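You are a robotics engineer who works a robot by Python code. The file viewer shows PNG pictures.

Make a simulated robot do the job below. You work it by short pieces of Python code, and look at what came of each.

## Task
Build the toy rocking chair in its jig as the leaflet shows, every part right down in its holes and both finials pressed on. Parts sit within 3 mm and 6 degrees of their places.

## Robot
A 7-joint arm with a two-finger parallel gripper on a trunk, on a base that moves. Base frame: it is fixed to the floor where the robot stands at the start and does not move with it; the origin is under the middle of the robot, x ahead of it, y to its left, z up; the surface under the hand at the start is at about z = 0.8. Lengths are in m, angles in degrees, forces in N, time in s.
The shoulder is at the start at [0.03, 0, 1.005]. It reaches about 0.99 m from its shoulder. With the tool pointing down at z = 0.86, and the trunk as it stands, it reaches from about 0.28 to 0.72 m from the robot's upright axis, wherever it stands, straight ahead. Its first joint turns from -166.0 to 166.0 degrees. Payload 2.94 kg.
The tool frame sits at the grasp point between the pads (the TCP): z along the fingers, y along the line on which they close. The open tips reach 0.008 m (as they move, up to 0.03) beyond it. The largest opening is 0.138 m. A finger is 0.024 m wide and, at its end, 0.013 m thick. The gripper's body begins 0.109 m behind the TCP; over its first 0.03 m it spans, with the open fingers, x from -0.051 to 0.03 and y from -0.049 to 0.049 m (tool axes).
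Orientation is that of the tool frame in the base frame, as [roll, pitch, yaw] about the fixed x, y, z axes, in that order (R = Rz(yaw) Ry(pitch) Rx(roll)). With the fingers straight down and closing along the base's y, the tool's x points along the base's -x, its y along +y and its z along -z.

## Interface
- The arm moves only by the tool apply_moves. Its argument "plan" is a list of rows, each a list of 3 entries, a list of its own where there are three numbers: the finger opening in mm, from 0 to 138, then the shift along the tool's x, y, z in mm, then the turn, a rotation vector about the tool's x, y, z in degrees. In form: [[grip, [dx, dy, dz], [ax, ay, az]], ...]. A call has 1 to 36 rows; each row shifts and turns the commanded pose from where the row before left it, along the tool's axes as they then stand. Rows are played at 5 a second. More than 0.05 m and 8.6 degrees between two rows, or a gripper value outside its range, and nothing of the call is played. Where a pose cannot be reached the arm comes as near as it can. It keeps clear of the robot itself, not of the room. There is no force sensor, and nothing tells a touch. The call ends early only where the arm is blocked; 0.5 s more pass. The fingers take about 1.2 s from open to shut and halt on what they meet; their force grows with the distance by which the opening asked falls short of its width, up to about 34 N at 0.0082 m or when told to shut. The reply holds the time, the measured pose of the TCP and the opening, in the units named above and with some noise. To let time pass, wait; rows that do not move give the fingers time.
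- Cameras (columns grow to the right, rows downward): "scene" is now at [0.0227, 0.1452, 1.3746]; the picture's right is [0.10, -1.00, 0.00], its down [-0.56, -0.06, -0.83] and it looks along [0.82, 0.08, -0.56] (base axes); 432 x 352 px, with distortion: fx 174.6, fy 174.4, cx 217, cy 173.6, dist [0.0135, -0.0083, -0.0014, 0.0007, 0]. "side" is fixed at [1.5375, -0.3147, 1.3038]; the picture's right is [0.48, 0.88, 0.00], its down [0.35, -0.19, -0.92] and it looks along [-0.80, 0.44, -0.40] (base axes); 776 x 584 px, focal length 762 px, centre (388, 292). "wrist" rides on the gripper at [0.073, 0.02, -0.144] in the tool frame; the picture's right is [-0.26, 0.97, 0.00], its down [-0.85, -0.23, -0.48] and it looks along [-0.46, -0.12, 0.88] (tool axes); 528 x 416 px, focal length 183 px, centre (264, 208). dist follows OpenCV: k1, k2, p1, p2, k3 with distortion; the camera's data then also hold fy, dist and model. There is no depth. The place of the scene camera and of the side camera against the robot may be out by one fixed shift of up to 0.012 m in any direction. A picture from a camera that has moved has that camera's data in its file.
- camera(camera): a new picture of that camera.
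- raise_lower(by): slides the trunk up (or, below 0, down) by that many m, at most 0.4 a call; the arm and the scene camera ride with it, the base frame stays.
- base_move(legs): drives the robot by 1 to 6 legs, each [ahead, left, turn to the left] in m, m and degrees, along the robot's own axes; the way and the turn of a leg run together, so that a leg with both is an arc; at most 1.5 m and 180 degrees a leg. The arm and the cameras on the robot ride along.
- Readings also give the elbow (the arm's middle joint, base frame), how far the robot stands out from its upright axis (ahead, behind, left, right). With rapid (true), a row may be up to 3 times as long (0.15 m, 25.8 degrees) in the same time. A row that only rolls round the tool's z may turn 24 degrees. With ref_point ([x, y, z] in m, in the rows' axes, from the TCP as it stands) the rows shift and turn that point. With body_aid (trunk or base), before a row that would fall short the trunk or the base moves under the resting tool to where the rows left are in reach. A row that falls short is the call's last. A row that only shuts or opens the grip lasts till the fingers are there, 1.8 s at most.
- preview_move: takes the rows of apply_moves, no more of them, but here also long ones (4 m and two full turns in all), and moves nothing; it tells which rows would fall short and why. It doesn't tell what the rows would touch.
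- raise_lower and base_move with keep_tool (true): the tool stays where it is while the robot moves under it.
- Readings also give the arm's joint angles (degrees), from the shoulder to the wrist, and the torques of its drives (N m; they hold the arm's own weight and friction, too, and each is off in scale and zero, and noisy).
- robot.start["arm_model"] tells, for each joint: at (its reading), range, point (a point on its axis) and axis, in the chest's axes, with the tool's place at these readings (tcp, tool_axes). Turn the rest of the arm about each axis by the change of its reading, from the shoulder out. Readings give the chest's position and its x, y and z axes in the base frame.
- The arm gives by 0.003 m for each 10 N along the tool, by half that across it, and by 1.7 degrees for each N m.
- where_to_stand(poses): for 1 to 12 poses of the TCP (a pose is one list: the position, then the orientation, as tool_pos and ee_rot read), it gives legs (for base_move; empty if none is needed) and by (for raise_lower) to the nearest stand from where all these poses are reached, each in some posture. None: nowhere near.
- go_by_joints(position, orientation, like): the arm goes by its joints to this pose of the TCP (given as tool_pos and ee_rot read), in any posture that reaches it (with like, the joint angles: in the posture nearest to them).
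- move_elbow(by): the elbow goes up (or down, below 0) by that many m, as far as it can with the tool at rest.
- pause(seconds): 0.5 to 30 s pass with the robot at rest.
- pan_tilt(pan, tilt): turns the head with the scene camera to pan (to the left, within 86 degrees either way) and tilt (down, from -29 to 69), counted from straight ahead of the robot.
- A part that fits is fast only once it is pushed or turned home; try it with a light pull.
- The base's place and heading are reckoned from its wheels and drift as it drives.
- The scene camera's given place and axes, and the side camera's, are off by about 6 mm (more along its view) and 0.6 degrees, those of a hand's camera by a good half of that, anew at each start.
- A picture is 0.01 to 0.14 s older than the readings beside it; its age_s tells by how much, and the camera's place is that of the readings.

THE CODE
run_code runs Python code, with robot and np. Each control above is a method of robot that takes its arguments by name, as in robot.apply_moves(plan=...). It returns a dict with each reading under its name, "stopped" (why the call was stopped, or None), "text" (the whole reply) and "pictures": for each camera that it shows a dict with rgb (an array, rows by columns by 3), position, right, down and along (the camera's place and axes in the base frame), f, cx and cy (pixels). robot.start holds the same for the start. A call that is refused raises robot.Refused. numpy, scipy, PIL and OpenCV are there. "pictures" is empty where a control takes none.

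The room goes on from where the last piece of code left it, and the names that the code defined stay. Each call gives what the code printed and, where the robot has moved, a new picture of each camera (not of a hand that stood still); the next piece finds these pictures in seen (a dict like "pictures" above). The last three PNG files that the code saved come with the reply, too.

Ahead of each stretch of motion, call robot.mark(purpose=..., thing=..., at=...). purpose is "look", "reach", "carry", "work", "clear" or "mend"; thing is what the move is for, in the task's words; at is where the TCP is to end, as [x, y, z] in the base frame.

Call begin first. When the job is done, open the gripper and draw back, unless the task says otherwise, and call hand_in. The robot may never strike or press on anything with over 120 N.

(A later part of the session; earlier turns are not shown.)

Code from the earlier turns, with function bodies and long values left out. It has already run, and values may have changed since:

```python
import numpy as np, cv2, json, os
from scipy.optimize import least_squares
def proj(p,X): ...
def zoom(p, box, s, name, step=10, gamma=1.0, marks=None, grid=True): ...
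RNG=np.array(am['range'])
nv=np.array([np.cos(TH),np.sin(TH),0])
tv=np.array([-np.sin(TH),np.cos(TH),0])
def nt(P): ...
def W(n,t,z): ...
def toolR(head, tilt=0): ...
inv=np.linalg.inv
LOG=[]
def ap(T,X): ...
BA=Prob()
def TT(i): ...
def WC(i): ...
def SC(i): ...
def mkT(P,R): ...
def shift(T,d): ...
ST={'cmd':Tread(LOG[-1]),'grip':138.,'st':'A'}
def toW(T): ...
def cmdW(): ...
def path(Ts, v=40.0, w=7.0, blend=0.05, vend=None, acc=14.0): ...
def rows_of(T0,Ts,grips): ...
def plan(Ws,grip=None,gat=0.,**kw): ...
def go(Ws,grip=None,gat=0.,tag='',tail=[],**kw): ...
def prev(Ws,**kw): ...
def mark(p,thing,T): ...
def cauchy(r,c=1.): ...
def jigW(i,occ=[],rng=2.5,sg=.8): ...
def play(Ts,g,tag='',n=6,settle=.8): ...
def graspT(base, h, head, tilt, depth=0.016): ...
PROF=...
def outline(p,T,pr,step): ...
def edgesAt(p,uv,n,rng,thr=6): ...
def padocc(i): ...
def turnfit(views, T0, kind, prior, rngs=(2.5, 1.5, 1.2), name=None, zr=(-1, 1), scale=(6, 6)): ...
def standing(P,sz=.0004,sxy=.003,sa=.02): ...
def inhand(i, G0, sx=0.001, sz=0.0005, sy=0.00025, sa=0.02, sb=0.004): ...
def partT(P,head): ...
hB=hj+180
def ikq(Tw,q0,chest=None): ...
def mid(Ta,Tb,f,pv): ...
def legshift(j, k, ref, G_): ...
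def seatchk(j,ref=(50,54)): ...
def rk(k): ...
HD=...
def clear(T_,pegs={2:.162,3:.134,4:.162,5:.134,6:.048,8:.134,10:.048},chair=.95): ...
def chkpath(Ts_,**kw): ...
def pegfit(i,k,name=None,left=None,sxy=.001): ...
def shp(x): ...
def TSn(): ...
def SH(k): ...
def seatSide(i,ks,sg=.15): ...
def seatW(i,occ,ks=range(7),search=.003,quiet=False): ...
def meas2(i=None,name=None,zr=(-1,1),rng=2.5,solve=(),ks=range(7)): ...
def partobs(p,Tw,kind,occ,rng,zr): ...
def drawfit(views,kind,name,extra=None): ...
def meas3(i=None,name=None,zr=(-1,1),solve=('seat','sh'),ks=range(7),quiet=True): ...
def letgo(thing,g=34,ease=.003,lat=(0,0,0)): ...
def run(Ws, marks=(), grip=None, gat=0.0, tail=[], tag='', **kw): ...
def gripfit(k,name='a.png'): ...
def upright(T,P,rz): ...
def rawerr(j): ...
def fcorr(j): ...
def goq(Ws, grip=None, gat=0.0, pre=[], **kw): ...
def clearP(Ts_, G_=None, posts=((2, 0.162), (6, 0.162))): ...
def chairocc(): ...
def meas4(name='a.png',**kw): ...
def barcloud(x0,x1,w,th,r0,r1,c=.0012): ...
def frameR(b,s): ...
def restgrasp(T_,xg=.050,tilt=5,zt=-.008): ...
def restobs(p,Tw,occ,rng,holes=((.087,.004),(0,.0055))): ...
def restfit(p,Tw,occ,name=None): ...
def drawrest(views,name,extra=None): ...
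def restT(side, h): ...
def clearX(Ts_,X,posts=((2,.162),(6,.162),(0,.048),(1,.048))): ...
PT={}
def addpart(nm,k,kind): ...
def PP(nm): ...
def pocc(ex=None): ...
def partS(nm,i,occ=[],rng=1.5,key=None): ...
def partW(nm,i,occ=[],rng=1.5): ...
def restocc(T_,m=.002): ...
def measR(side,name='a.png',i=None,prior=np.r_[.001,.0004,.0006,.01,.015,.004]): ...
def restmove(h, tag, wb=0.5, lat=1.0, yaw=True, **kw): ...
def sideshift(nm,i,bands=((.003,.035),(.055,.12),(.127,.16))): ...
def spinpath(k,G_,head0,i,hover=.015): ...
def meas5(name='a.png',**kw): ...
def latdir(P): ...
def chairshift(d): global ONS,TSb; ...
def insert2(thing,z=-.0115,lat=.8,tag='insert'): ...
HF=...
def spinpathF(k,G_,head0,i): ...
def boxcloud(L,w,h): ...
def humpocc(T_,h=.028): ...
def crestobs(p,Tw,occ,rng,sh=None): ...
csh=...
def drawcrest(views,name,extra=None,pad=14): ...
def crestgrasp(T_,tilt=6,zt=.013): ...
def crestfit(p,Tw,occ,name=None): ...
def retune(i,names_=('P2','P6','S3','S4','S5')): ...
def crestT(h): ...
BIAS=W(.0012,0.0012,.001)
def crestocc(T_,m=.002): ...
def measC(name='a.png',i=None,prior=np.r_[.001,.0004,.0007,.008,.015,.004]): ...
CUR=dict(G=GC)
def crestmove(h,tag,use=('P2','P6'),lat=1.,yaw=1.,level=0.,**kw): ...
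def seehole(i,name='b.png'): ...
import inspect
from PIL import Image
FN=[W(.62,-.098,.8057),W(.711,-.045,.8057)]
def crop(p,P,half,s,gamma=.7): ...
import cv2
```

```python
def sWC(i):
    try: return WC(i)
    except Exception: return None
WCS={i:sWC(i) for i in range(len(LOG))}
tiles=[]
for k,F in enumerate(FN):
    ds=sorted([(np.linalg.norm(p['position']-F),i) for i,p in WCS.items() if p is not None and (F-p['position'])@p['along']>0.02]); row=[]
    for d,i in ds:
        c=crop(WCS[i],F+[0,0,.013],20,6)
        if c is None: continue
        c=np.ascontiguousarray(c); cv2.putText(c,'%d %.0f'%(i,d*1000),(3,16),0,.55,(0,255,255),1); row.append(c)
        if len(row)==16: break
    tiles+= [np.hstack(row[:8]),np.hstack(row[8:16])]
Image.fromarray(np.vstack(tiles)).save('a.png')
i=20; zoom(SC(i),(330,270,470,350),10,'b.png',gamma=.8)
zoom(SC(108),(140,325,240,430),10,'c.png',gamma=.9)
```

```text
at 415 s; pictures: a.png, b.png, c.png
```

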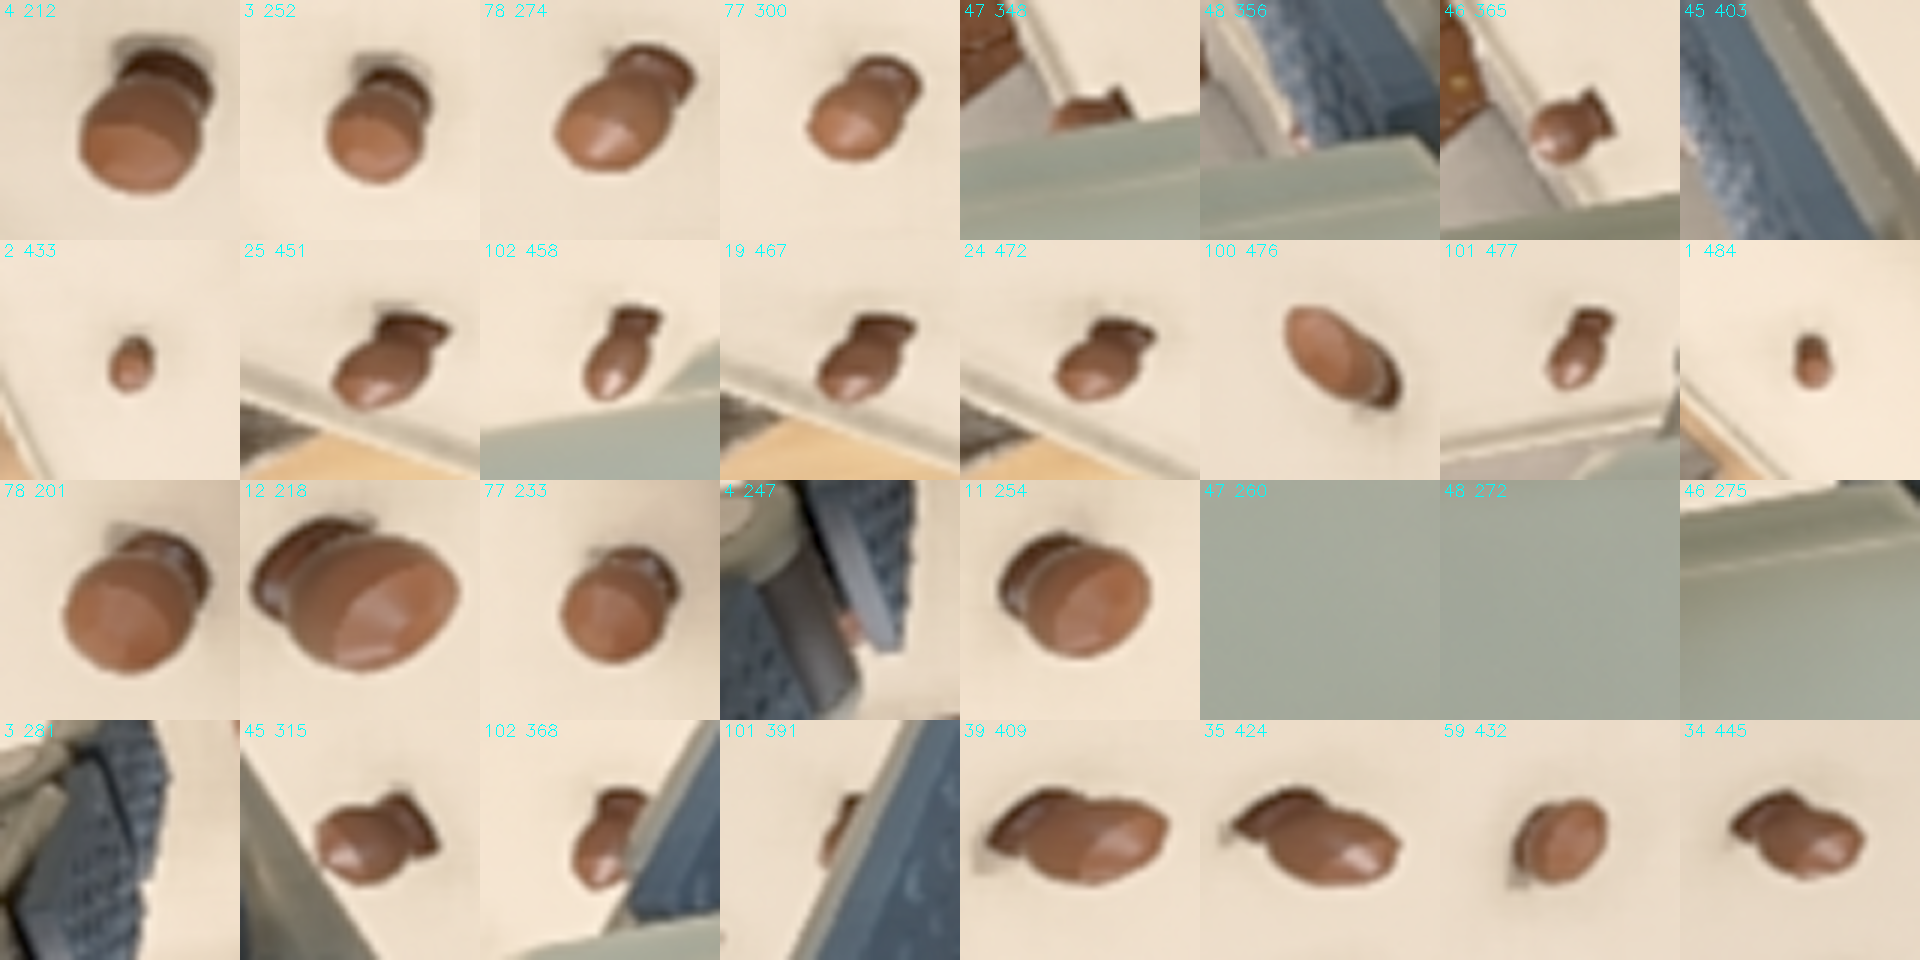

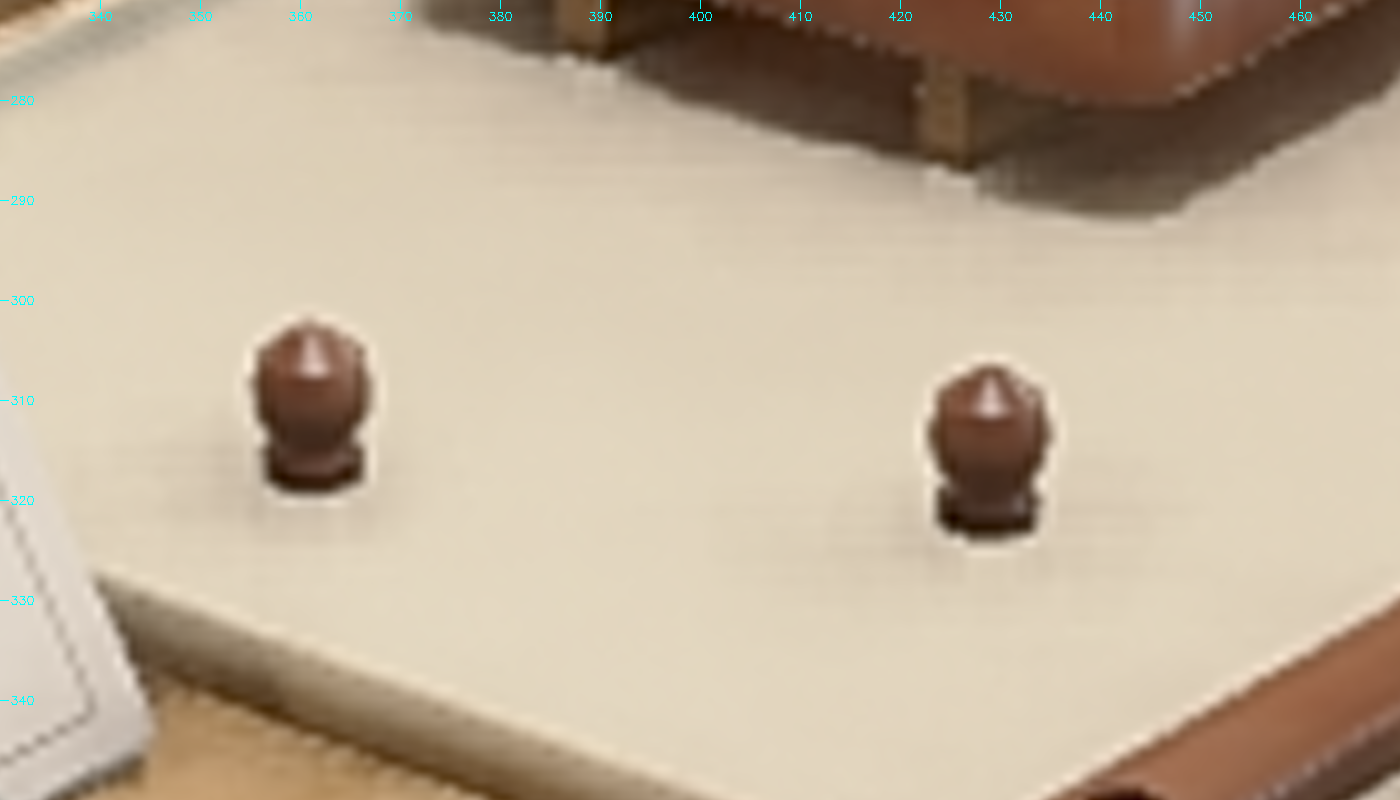

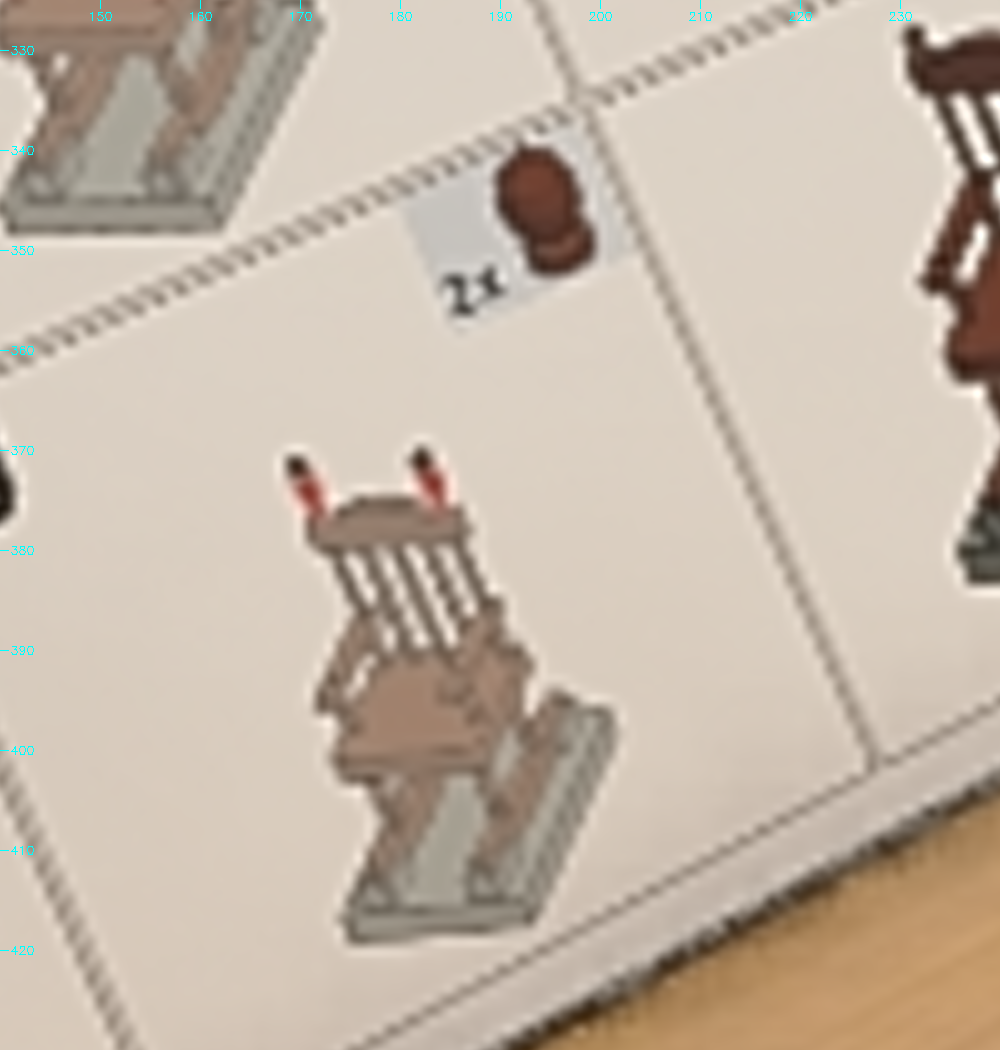

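```python
def finprof(x):
    r0,z1,z2,r2,z3,r3,z4,r4,z5,r5,z6=x/1000
    z=np.arange(0,z6+1e-6,.00025); return z,np.interp(z,[0,z1,z2,z3,z4,z5,z6],[r0,r0,r2,r3,r4,r5,.0004])
def fout(p,P,x,step=1.):
    # silhouette samples with (knot fraction, angle) so that they follow the parameters
    return outline(p,mkT(P,np.eye(3)),finprof(x),step)
fx=np.array([7,3,6,5.3,10,7.5,15,8.5,20.5,6.5,26.])
FV=[[WCS[i] for i in (4,3,78,77,46,25,19,24,101,100)]+[SC(20),SC(10)],[WCS[i] for i in (78,12,77,11,45,39,35,34,59)]+[SC(20),SC(10)]]
# initial places from blob centres
def blob(p,P,half=18):
    u=proj(p,P[None])[0]; x0,y0=int(u[0]-half),int(u[1]-half); c=p['rgb'][y0:y0+2*half,x0:x0+2*half].astype(float)
    m=((c[...,2]<.62*np.median(c[...,2]))&(c[...,0]>c[...,2]*1.25)).astype(np.uint8); n,l,st,ce=cv2.connectedComponentsWithStats(m); k=1+np.argmax(st[1:,4]); return ce[k]+[x0+.5,y0+.5]
for k in (0,1):
    us=[blob(p,FN[k]+[0,0,.013]) for p in FV[k]]
    s=least_squares(lambda X:np.concatenate([proj(p,X[None])[0]-u for p,u in zip(FV[k],us)]),FN[k]+[0,0,.013],loss='soft_l1',x_scale=.001)
    print(nt(s.x).round(4),np.abs(s.fun).round(1).tolist()); FN[k]=np.r_[s.x[:2],.8057]
```

```text
[ 0.6239 -0.0977  0.815 ] [0.5, 0.9, 0.8, 0.7, 0.0, 1.2, 0.5, 1.0, 18.9, 7.4, 0.5, 0.6, 0.6, 0.7, 0.2, 0.7, 1.0, 0.4, 0.2, 0.4, 0.4, 0.3, 19.4, 11.6]
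[ 0.7113 -0.0465  0.8166] [1.3, 0.4, 0.1, 0.0, 1.6, 0.2, 0.3, 0.8, 6.8, 3.8, 0.3, 0.5, 0.3, 0.5, 0.1, 0.6, 0.6, 1.0, 0.4, 1.0, 0.4, 1.0]
at 415 s; pictures: none, as the robot has not moved
```

```python
FV=[[WCS[i] for i in (4,3,78,77,25,19,24,101,100)]+[SC(20),SC(25)],[WCS[i] for i in (78,12,77,11,39,35,34,59)]+[SC(20),SC(25)]]
def silw(p,P,pr,uv):
    # signed distance (px) of points uv from the silhouette
    X,n=outline(p,mkT(P,np.eye(3)),pr,.25); u=proj(p,X); j=np.argmin(((uv[:,None]-u[None])**2).sum(2),1); return np.sum((uv-u[j])*n[j],1)
def finprof(x,dz=.0005):
    r0,z1,z2,r2,z3,r3,z4,r4,z5,r5,z6=x/1000
    zk=np.array([0,z1,z2,z3,z4,z5,z6]); rk=np.array([r0,r0,r2,r3,r4,r5,.0004]); f=np.linspace(0,6,49); return np.interp(f,range(7),zk),np.interp(f,range(7),rk)
fx=np.array([7,3,6,5.3,10,7.5,15,8.5,20.5,6.5,26.]); fx0=fx.copy(); OFF={}
import time; t0=time.time()
for rng in (2.5,1.5,1.2):
    D=[]
    for k in (0,1):
        for j,p in enumerate(FV[k]):
            o=OFF.get((k,j),np.zeros(2)); X,n=outline(p,mkT(FN[k],np.eye(3)),finprof(fx),1.); uv=proj(p,X)+o; oo,ok,gm=edgesAt(p,uv,n,rng); D.append((k,j,p,(uv+oo[:,None]*n)[ok]))
    # linearise
    def res(x): return np.concatenate([silw(p,FN[k]+[*x[11+2*k:13+2*k]/1000,0],finprof(x[:11]),uv-OFF.get((k,j),0)) for k,j,p,uv in D])
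    x=np.r_[fx,0,0,0,0]; r0=res(x); J=np.stack([(res(x+np.eye(15)[a]*.3)-res(x-np.eye(15)[a]*.3))/.6 for a in range(15)],1)
    Jo=np.zeros((len(r0),2*len(D)+2)); s_=0
    for m,(k,j,p,uv) in enumerate(D):
        X,n=outline(p,mkT(FN[k],np.eye(3)),finprof(fx),.25); u=proj(p,X); jj=np.argmin((((uv-OFF.get((k,j),0))[:,None]-u[None])**2).sum(2),1); Jo[s_:s_+len(uv),2*m:2*m+2]=-n[jj]; Jo[s_:s_+len(uv),-1-(p['f']>400)]=-1; s_+=len(uv)
    o0=np.concatenate([OFF.get((k,j),np.zeros(2)) for k,j,p,uv in D])
    s=least_squares(lambda y:np.r_[cauchy(r0+J@y[:15]+Jo@y[15:],.4)/.4,(fx+y[:11]-fx0)/1.5,(o0+y[15:-2])/.3,y[-2:]/.15],np.zeros(15+Jo.shape[1])); y=s.x
    fx=fx+y[:11]
    for k in (0,1): FN[k]=FN[k]+[*y[11+2*k:13+2*k]/1000,0]
    for m,(k,j,p,uv) in enumerate(D): OFF[k,j]=OFF.get((k,j),0)+y[15+2*m:17+2*m]
    print(fx.round(2),[nt(F).round(4).tolist() for F in FN],y[-2:].round(2),round(time.time()-t0))
ims=[]
for k,j,p,uv in D:
    X,n=outline(p,mkT(FN[k],np.eye(3)),finprof(fx),.5); u=proj(p,X)+OFF[k,j]; c0=u.mean(0).astype(int); box=[c0[0]-17,c0[1]-17,c0[0]+17,c0[1]+17]; c=zoom(p,box,8,None,gamma=.75)
    for q in u: cv2.circle(c,tuple(int(v) for v in (q-box[:2])*8),0,(0,255,255),-1)
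    ims.append(c)
Image.fromarray(np.vstack([np.hstack(ims[7*a:7*a+7]) for a in range(3)])).save('a.png')
print({k:v.round(1).tolist() for k,v in OFF.items()})
```

```text
[ 7.79  3.67  5.8   6.74 10.29  8.61 14.99  9.09 19.7   7.72 25.48] [[0.624, -0.0973, 0.8057], [0.7114, -0.0461, 0.8057]] [-0.15 -0.23] 1
[ 7.78  3.8   5.69  6.68 10.7   8.64 14.76  9.05 19.65  7.85 25.43] [[0.624, -0.0973, 0.8057], [0.7114, -0.0461, 0.8057]] [-0.14 -0.23] 2
[ 7.77  3.78  5.81  6.71 10.8   8.65 14.58  9.05 19.63  7.86 25.41] [[0.624, -0.0973, 0.8057], [0.7114, -0.0461, 0.8057]] [-0.13 -0.23] 3
{(0, 0): [0.2, -0.8], (0, 1): [0.4, -0.6], (0, 2): [0.3, 0.4], (0, 3): [0.7, 0.2], (0, 4): [0.4, -0.2], (0, 5): [0.4, -0.2], (0, 6): [0.1, -0.3], (0, 7): [0.7, -0.2], (0, 8): [0.0, 0.5], (0, 9): [-0.2, -0.3], (0, 10): [-0.2, -0.3], (1, 0): [0.8, 0.7], (1, 1): [0.2, 0.7], (1, 2): [1.1, 0.4], (1, 3): [0.1, 0.4], (1, 4): [-0.3, 0.3], (1, 5): [-0.1, 0.3], (1, 6): [-0.2, 0.3], (1, 7): [-0.6, 0.4], (1, 8): [-0.2, -0.2], (1, 9): [-0.2, -0.2]}
at 415 s; pictures: a.png
```

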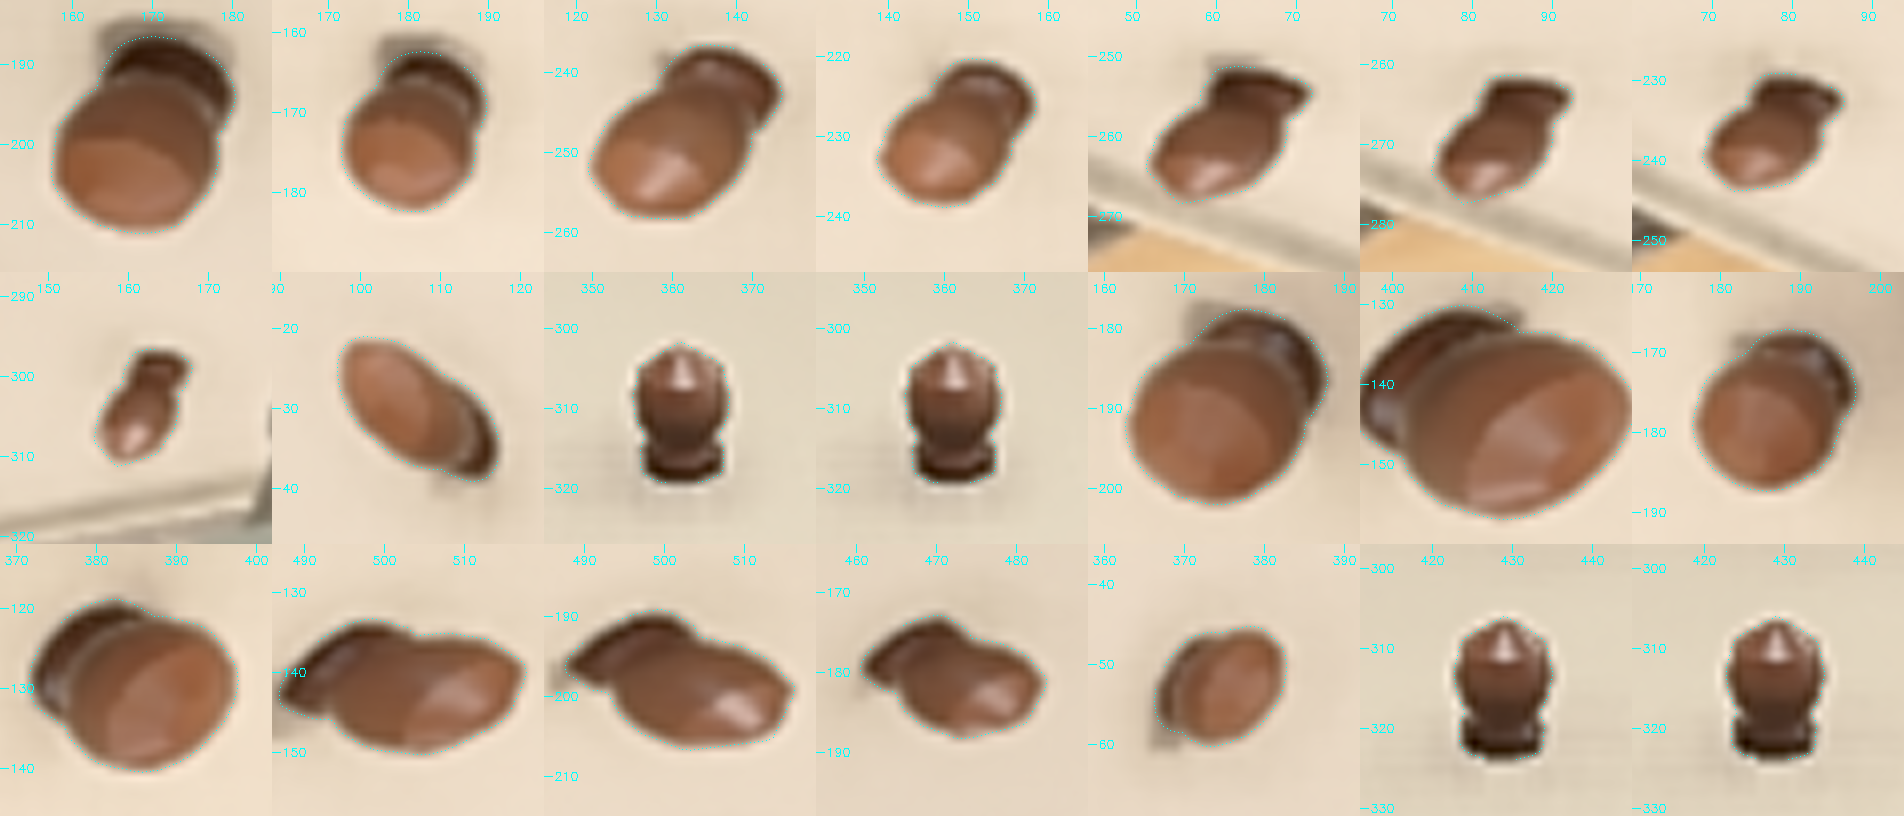

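```python
PROF['fin']=finprof(fx)
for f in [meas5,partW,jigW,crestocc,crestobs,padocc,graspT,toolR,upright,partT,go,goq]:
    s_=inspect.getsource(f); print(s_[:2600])
print(csh, {k:(v[0] if isinstance(v[0],(int,str)) else None,v[1]) for k,v in PT.items()})
```

```text
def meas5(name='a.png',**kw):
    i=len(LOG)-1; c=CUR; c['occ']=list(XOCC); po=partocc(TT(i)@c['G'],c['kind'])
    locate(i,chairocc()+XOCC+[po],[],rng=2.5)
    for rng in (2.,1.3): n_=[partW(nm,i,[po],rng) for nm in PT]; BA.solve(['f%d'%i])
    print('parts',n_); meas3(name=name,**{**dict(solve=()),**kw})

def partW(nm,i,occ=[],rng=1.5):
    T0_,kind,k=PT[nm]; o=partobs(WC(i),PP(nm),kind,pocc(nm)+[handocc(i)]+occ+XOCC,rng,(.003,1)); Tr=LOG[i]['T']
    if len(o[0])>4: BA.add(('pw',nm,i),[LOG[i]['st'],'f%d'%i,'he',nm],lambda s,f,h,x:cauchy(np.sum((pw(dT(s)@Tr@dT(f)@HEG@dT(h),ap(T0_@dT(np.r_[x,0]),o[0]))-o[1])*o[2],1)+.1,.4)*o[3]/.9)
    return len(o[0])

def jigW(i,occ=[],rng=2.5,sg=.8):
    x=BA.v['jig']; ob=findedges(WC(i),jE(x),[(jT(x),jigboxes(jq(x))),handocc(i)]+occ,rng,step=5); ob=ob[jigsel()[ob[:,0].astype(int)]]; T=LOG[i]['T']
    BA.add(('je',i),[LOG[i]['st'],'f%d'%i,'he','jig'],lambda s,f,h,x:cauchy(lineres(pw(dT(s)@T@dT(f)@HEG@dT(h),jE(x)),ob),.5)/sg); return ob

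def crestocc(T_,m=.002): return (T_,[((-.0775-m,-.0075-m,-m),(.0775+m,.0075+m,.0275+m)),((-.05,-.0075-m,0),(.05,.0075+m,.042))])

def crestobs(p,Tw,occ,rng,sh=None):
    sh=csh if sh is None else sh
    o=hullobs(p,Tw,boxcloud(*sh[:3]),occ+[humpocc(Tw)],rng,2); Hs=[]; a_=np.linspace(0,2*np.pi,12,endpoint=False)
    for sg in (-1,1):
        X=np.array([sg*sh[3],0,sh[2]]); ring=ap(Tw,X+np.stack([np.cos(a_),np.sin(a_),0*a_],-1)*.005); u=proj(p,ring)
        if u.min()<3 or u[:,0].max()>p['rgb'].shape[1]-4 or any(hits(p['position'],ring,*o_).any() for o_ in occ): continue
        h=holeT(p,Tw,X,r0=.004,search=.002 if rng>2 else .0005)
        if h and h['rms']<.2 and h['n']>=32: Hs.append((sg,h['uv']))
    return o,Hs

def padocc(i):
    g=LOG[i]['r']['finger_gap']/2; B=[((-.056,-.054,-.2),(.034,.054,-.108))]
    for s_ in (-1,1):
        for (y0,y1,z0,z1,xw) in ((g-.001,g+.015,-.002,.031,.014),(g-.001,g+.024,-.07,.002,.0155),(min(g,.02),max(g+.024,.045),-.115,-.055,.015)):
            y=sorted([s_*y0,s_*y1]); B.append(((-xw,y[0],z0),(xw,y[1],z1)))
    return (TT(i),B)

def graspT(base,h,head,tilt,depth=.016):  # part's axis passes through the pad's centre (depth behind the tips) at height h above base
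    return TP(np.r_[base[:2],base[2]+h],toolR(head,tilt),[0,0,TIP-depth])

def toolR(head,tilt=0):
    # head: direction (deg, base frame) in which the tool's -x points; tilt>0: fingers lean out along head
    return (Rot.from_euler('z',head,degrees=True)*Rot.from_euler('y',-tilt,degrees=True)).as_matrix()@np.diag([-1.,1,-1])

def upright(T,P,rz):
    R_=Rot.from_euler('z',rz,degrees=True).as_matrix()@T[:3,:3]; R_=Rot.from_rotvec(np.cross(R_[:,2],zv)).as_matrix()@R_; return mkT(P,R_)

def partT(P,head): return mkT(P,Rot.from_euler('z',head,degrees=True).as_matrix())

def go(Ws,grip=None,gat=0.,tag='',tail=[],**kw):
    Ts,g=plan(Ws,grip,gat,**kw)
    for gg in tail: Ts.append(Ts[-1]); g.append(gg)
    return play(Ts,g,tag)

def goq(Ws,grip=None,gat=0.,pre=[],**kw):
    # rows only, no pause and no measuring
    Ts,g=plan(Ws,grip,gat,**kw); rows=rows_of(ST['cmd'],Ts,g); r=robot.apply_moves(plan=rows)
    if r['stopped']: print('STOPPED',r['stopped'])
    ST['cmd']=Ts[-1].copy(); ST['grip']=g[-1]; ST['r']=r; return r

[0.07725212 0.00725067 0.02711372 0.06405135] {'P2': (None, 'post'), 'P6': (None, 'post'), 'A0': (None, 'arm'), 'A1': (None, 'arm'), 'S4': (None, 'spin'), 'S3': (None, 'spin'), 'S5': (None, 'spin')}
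at 415 s; pictures: none, as the robot has not moved
```

```python
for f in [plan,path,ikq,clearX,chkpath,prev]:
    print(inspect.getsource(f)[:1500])
TCR=CUR['T'].copy(); print('crest',nt(TCR[:3,3]).round(4))
PTOP={k:ap(PP(k),[0,0,.162]) for k in ('P2','P6')}; print({k:nt(v).round(4) for k,v in PTOP.items()})
q=np.array(ST['r']['joint angles']) if 'joint angles' in ST['r'] else None; print(q, list(ST['r'].keys()))
print([k for k in BA.v if not (k[0] in 'fg' and k[1:].isdigit())])
```

```text
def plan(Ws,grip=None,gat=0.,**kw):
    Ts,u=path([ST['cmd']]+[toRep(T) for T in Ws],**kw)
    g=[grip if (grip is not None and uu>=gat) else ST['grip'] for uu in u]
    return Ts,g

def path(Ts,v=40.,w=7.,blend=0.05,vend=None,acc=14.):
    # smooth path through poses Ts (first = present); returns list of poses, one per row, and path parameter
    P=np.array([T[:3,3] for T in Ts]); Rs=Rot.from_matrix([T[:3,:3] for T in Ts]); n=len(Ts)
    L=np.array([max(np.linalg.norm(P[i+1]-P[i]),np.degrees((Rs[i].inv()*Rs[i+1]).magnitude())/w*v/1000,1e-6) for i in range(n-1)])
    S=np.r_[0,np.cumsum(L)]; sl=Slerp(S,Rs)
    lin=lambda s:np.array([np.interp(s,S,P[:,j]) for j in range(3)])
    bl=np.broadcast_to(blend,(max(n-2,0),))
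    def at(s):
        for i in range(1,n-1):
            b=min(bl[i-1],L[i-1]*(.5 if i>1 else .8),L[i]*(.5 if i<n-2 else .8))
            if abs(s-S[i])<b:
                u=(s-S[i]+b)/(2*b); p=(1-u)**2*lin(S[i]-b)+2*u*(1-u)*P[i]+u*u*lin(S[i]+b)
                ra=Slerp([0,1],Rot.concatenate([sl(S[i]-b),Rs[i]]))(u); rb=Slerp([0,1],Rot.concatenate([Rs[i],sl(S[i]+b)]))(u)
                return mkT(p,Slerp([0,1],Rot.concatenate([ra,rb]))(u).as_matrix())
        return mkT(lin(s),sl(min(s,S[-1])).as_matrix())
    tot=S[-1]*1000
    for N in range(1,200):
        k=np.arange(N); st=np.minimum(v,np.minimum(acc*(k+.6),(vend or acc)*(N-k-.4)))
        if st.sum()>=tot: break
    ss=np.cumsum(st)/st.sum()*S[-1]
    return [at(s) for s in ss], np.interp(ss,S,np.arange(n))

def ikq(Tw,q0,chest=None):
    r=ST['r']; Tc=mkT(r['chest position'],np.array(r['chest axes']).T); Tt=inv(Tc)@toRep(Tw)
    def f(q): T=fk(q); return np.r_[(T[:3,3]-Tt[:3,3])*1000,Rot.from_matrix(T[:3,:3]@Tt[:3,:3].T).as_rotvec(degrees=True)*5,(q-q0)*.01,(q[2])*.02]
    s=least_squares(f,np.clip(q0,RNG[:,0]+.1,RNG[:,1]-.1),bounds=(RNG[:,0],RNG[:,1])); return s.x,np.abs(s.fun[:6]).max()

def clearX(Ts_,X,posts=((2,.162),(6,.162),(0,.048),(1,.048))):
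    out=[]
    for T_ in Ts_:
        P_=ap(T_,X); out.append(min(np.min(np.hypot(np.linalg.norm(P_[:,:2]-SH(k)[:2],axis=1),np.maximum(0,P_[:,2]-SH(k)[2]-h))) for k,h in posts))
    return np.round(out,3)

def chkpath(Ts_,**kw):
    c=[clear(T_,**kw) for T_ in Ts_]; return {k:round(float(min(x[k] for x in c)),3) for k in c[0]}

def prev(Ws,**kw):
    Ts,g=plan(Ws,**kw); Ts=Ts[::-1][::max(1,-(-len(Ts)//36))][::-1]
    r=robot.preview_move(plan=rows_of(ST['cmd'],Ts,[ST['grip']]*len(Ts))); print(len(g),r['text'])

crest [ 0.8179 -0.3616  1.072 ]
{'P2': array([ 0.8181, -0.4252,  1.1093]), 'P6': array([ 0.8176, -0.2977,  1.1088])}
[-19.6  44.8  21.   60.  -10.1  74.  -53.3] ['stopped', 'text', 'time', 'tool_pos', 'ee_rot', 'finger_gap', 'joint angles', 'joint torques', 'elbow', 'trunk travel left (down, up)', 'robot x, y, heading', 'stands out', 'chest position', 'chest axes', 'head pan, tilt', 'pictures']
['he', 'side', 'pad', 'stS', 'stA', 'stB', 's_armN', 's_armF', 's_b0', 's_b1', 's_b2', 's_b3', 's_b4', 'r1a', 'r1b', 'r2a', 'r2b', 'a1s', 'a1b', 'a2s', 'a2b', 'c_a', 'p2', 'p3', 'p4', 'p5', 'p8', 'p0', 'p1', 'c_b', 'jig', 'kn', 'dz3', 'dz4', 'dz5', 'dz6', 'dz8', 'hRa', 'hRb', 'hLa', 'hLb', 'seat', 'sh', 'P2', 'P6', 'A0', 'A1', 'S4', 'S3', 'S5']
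at 415 s; pictures: none, as the robot has not moved
```

```python
q=np.array(ST['r']['joint angles']); SHO=W(1.3535,-.019,1.193)
def wd(T): return np.linalg.norm(ap(T,[0,0,-.272])-SHO)
def finG(base,head,tilt): return graspT(base,.0143,head,tilt,depth=.008)
for k,post in ((0,'P2'),(1,'P6')):
  for tilt in (8,12,16,20):
    s_='F%d tilt %d: '%(k,tilt)
    for hd in (0,20):
        T=finG(FN[k],hB+hd,tilt); q1,e=ikq(T,q); s_+=' pick+%d d%.3f e%.1f %s'%(hd,wd(T),e,q1.round().astype(int).tolist())
    T=finG(PTOP[post]+[0,0,.03],hB+90,tilt); q1,e=ikq(T,q); s_+=' place d%.3f e%.1f %s'%(wd(T),e,q1.round().astype(int).tolist()); print(s_)
print(RNG.round().tolist())
for k in ('hRa','hRb','hLa','hLb'): print(k,nt(BA.v[k][:3]).round(4))
```

```text
F0 tilt 8:  pick+0 d0.698 e0.0 [-6, 80, 1, 34, -2, 58, 7] pick+20 d0.699 e0.0 [-4, 81, 3, 33, -1, 59, -15] place d0.695 e0.0 [-32, 51, 7, 37, 1, 88, -54]
F0 tilt 12:  pick+0 d0.679 e0.0 [-7, 75, -1, 47, -1, 47, 7] pick+20 d0.680 e0.0 [-4, 75, 2, 46, 2, 48, -17] place d0.684 e0.0 [-30, 47, 7, 44, 5, 82, -56]
F0 tilt 16:  pick+0 d0.660 e0.0 [-8, 71, -3, 55, 1, 38, 7] pick+20 d0.662 e0.0 [-3, 71, 2, 54, 4, 39, -20] place d0.672 e0.0 [-28, 44, 8, 50, 8, 77, -59]
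F0 tilt 20:  pick+0 d0.642 e0.0 [-9, 68, -4, 63, 3, 30, 6] pick+20 d0.644 e0.0 [-3, 69, 2, 61, 8, 31, -23] place d0.661 e0.0 [-25, 42, 9, 55, 12, 73, -62]
F1 tilt 8:  pick+0 d0.608 e0.0 [-4, 62, -3, 74, 4, 37, 0] pick+20 d0.610 e0.0 [-1, 62, 0, 73, 4, 37, -22] place d0.638 e0.0 [-20, 36, 7, 64, 3, 77, -66]
F1 tilt 12:  pick+0 d0.588 e0.0 [-5, 59, -4, 80, 6, 29, -2] pick+20 d0.591 e0.0 [0, 60, 1, 79, 7, 30, -26] place d0.629 e0.0 [-18, 34, 7, 67, 7, 74, -68]
F1 tilt 16:  pick+0 d0.569 e0.0 [-6, 58, -5, 85, 10, 22, -5] pick+20 d0.574 e0.0 [1, 58, 2, 84, 11, 24, -30] place d0.621 e0.0 [-15, 33, 8, 70, 11, 72, -72]
F1 tilt 20:  pick+0 d0.551 e0.0 [-7, 56, -6, 90, 14, 15, -9] pick+20 d0.557 e0.0 [4, 57, 4, 88, 14, 17, -35] place d0.612 e0.0 [-13, 32, 8, 73, 16, 70, -75]
[[-164.0, 164.0], [-84.0, 118.0], [-147.0, 147.0], [2.0, 147.0], [-164.0, 164.0], [-115.0, 115.0], [-172.0, 172.0]]
hRa [ 0.8306 -0.4171  0.8573]
hRb [ 0.9202 -0.4169  0.8571]
hLa [ 0.8305 -0.3068  0.8571]
hLb [ 0.9206 -0.3057  0.857 ]
at 415 s; pictures: none, as the robot has not moved
```

```python
def clr(Ts_,X,chair=True):
    # least distance of the hand's cloud from the chair's boxes and from the leaflet
    oc,ol=[],[]
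    for T_ in Ts_:
        P_=ap(T_,X); N_=np.c_[nt(P_[0])[0]+(P_-P_[0])@nv,nt(P_[0])[1]+(P_-P_[0])@tv,P_[:,2]]
        bd=lambda lo,hi:np.linalg.norm(np.maximum(0,np.maximum(np.array(lo)-N_,N_-np.array(hi))),axis=1).min()
        oc.append(min(bd((.809,-.44,.8),(.827,-.283,1.126)),bd((.80,-.445,.8),(.95,-.278,1.01)),bd((.76,-.46,.8),(.99,-.26,.86))))
        ol.append(min(bd((.655-.15*(f+.1),-.75,.8),(.655-.15*f,-.168,.8+.265*(f+.1))) for f in np.arange(0,1,.1)))
    return np.round(oc,3),np.round(ol,3)
HH=np.vstack([HF,HD]); print(HF.shape,HD.shape,HH.min(0),HH.max(0))
TL0=14; Tg=finG(FN[0],hB+10,TL0); T0_=shift(cmdW(),[0,0,.003])
Ta=shift(T0_,[0,0,.042])
Tb=mid(Ta,shift(Tg,[0,0,.2]),.5,[0,0,0]); Tb[:3,3]=W(.79,-.19,1.15)
Ws=[Ta,Tb,shift(Tg,[0,0,.11]),shift(Tg,[0,0,.014]-BIAS)]
Ts,g=plan(Ws,v=40,acc=12,vend=9,blend=[.012,.06,.05]); Tw_=[toW(T) for T in Ts]
print(len(Ts),clr(Tw_,HH),np.round([wd(T) for T in Tw_],3))
prev(Ws,v=40,acc=12,vend=9,blend=[.012,.06,.05])
```

```text
(204, 3) (60, 3) [-0.051 -0.049 -0.18 ] [0.095 0.049 0.03 ]
20 (array([0.   , 0.   , 0.   , 0.   , 0.   , 0.   , 0.012, 0.036, 0.058, 0.082, 0.107, 0.123, 0.142, 0.155, 0.161, 0.16 , 0.16 , 0.16 , 0.159, 0.156]), array([0.233, 0.242, 0.251, 0.246, 0.24 , 0.236, 0.231, 0.222, 0.204, 0.177, 0.147, 0.122, 0.098, 0.068, 0.041, 0.028, 0.028, 0.027, 0.027, 0.027])) [0.651 0.656 0.658 0.643 0.629 0.616 0.605 0.597 0.594 0.596 0.603 0.613 0.625 0.639 0.653 0.662 0.665 0.666 0.668 0.669]
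20 every row is in reach
at 415 s; pictures: scene, wrist, side
```

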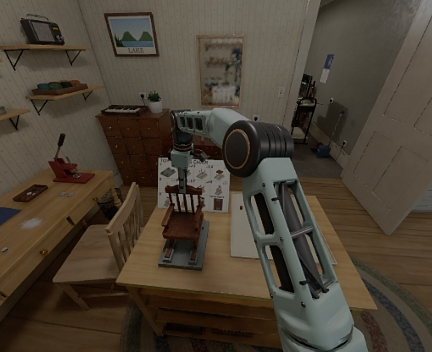

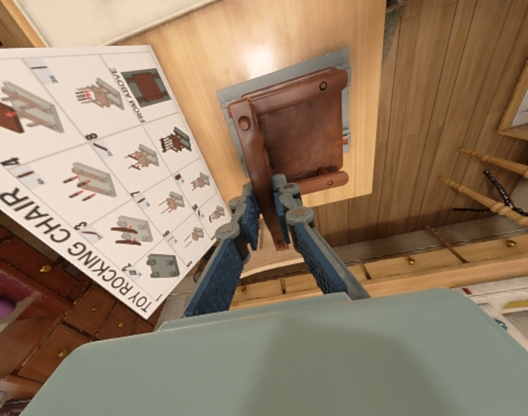

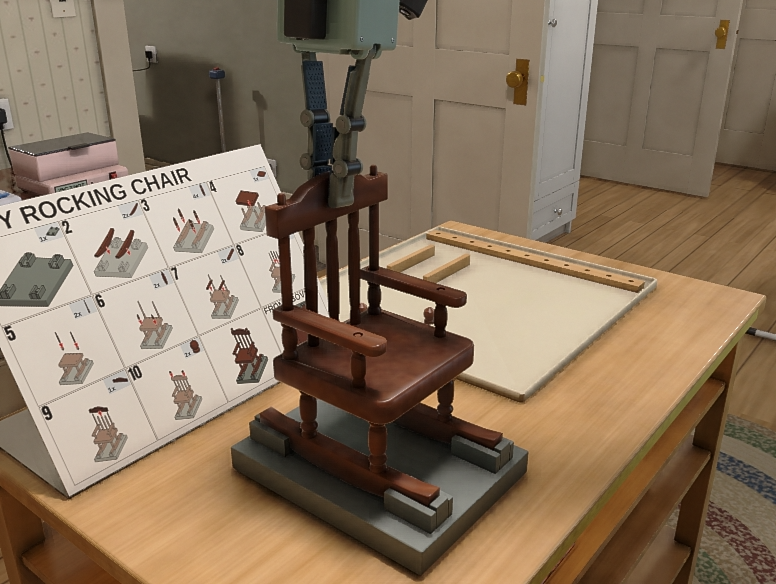

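```python
letgo('crest rail',g=36,ease=.003)
Ta=shift(cmdW(),[0,0,.05]); Tb[:3,3]=W(.79,-.19,1.158)
Ws=[Ta,Tb,shift(Tg,[0,0,.11]),shift(Tg,[0,0,.014]-BIAS)]
Ts,g=plan(Ws,v=40,acc=10,vend=8,blend=[.012,.06,.05])
mark('clear','crest rail',toW(Ts[2]))
n_=3; robot.apply_moves(plan=rows_of(ST['cmd'],Ts[:n_],g[:n_])); ST['cmd']=Ts[n_-1]
mark('reach','finial',Tg)
r=go([Tb,shift(Tg,[0,0,.11]),shift(Tg,[0,0,.014]-BIAS)],v=40,acc=14,vend=8,blend=[.06,.05],tag='finial 0 hover') if toW(ST['cmd'])[2,3]>Ta[2,3]-.008 else print('low',toW(ST['cmd'])[2,3]-Ta[2,3])
```

```text
frame 109 finial 0 hover rows 19 t 421.7 gap 0.036 meas-cmd nt [1.1 2.4 2. ] [-0.07 -0.14  0.21] q [-5.1, 70.6, 0.9, 52.3, 0.8, 43.4, -5.7] tau [-0.28, -24.52, 0.2, -7.68, -0.01, -0.46, 0.09] chest z 1.1936
at 422 s; pictures: scene, wrist, side
```

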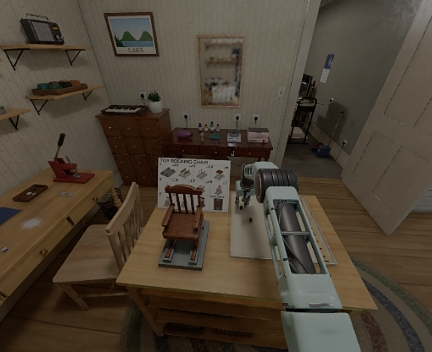

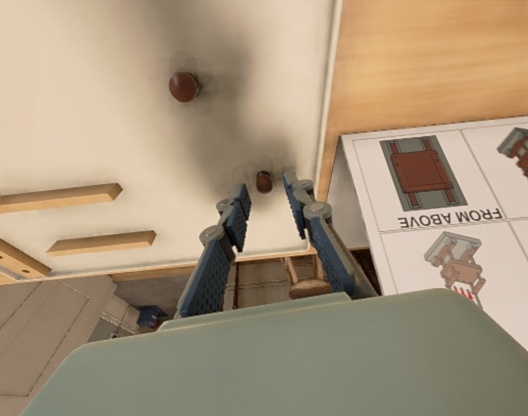

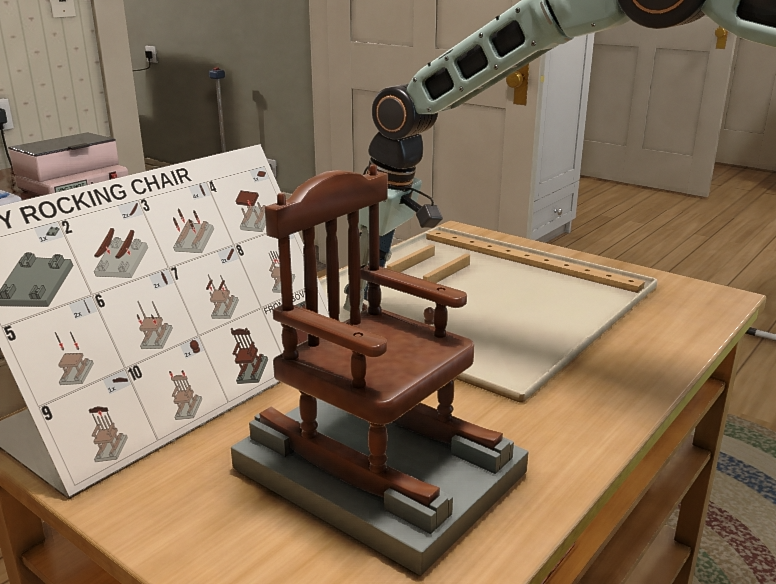

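```python
i=len(LOG)-1
Fm=[turnfit([(WC(i),[padocc(i)],np.eye(4))],mkT(F,np.eye(3)),'fin',standing(F,sa=.002),name='ab'[k]+'.png',rngs=(4,2,1.2)) for k,F in enumerate(FN)]
print([ (nt(T[:3,3]-F)*1000).round(2) for T,F in zip(Fm,FN)])
print('in tool',(ap(inv(TT(i)),Fm[0][:3,3]+[0,0,.0143])*1000).round(1))
Tg2=finG(Fm[0][:3,3],hB+10,TL0); print('to go',(nt(Tg2[:3,3]-TT(i)[:3,3])*1000).round(1))
```

```text
turnfit n [51] sd [0.29 0.17 0.4  1.97 1.98] bias px [-0.17]
turnfit n [69] sd [0.12 0.14 0.4  1.91 1.88] bias px [-0.05]
[array([-1.58,  2.2 ,  0.02]), array([-1.2 ,  1.73, -0.01])]
in tool [ 2.4 -1.2 35.8]
to go [ -1.4   0.9 -14.9]
at 422 s; pictures: a.png, b.png
```

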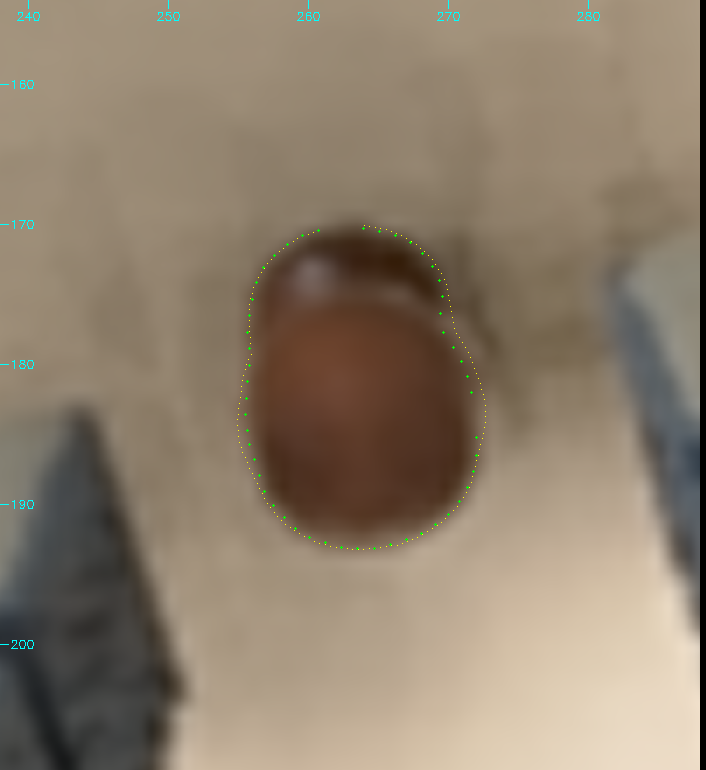

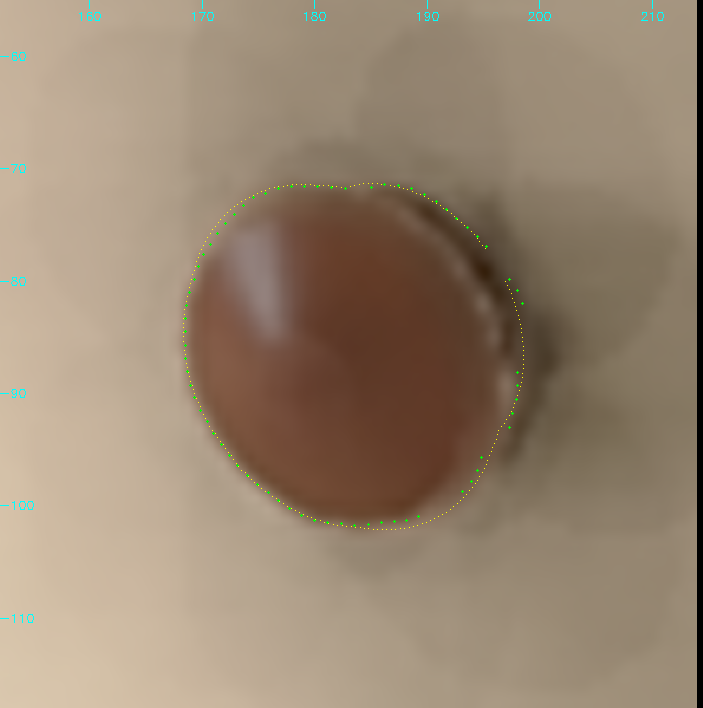

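```python
d=Tg2[:3,3]-TT(i)[:3,3]
mark('reach','finial',shift(cmdW(),d))
r=go([shift(cmdW(),d)],v=6,acc=5,vend=3,tag='at finial 0')
i=len(LOG)-1
Fm2=[turnfit([(WC(i),[padocc(i)],np.eye(4))],Fm[k],'fin',standing(Fm[k][:3,3],sa=.002),name=None,rngs=(3,2,1.2)) for k,F in enumerate(FN)]
print('in tool',(ap(inv(TT(i)),Fm2[0][:3,3]+[0,0,.0143])*1000).round(1)); IPK=i
```

```text
frame 110 at finial 0 rows 4 t 423.6 gap 0.036 meas-cmd nt [3.2 0.2 1.6] [-0.06 -0.14  0.24] q [-5.1, 72.4, 0.9, 51.4, 0.8, 42.5, -5.8] tau [-0.54, -24.24, 0.53, -7.46, 0.01, -0.43, 0.02] chest z 1.1936
turnfit n [54] sd [0.31 0.18 0.4  1.98 1.98] bias px [-0.28]
turnfit n [71] sd [0.12 0.14 0.4  1.9  1.87] bias px [-0.05]
in tool [-1.3 -1.2 20.9]
at 424 s; pictures: scene, wrist, side
```

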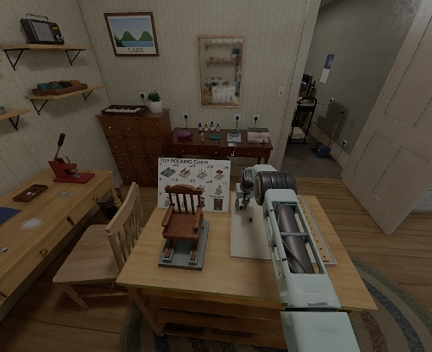

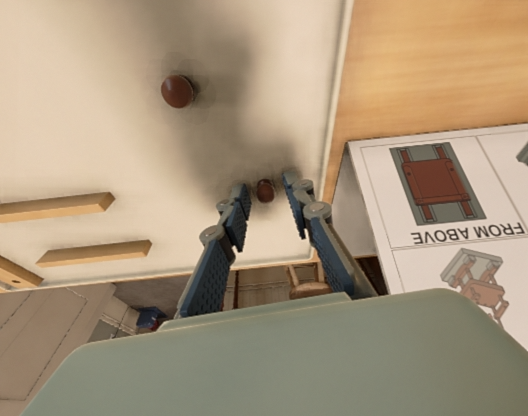

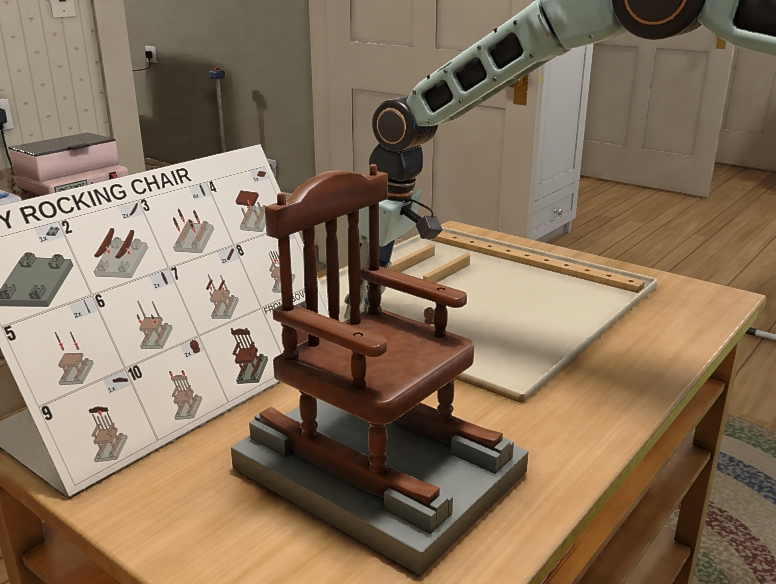

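```python
T1=ST['cmd']@mkT([0,-.0012,0],np.eye(3))
r=play([T1,T1,T1,T1],[29,25,24,0],'grip finial 0')
i=len(LOG)-1
Fg=turnfit([(WC(i),[padocc(i)],np.eye(4))],Fm2[0],'fin',standing(Fm2[0][:3,3],sa=.05),name='a.png',rngs=(3,2,1.2))
G=inv(TT(i))@Fg; print('in tool',(ap(G,[0,0,.0143])*1000).round(1),'axis',G[:3,2].round(3),'tilt',np.degrees(nt(Fg[:3,2])[:2]).round(1))
```

```text
frame 111 grip finial 0 rows 4 t 425.9 gap 0.0175 meas-cmd nt [2.  0.5 1.3] [-0.07 -0.1   0.24] q [-5.0, 72.6, 1.0, 51.0, 0.8, 42.7, -5.9] tau [-0.65, -24.64, 0.4, -7.39, -0.05, -0.41, 0.04] chest z 1.1936
turnfit n [26] sd [ 0.37  0.34  0.4  20.19 21.01] bias px [-0.09]
in tool [-0.4 -0.2 20.5] axis [-0.22   0.007 -0.975] tilt [ 1.2 -0.1]
at 426 s; pictures: scene, wrist, side, a.png
```

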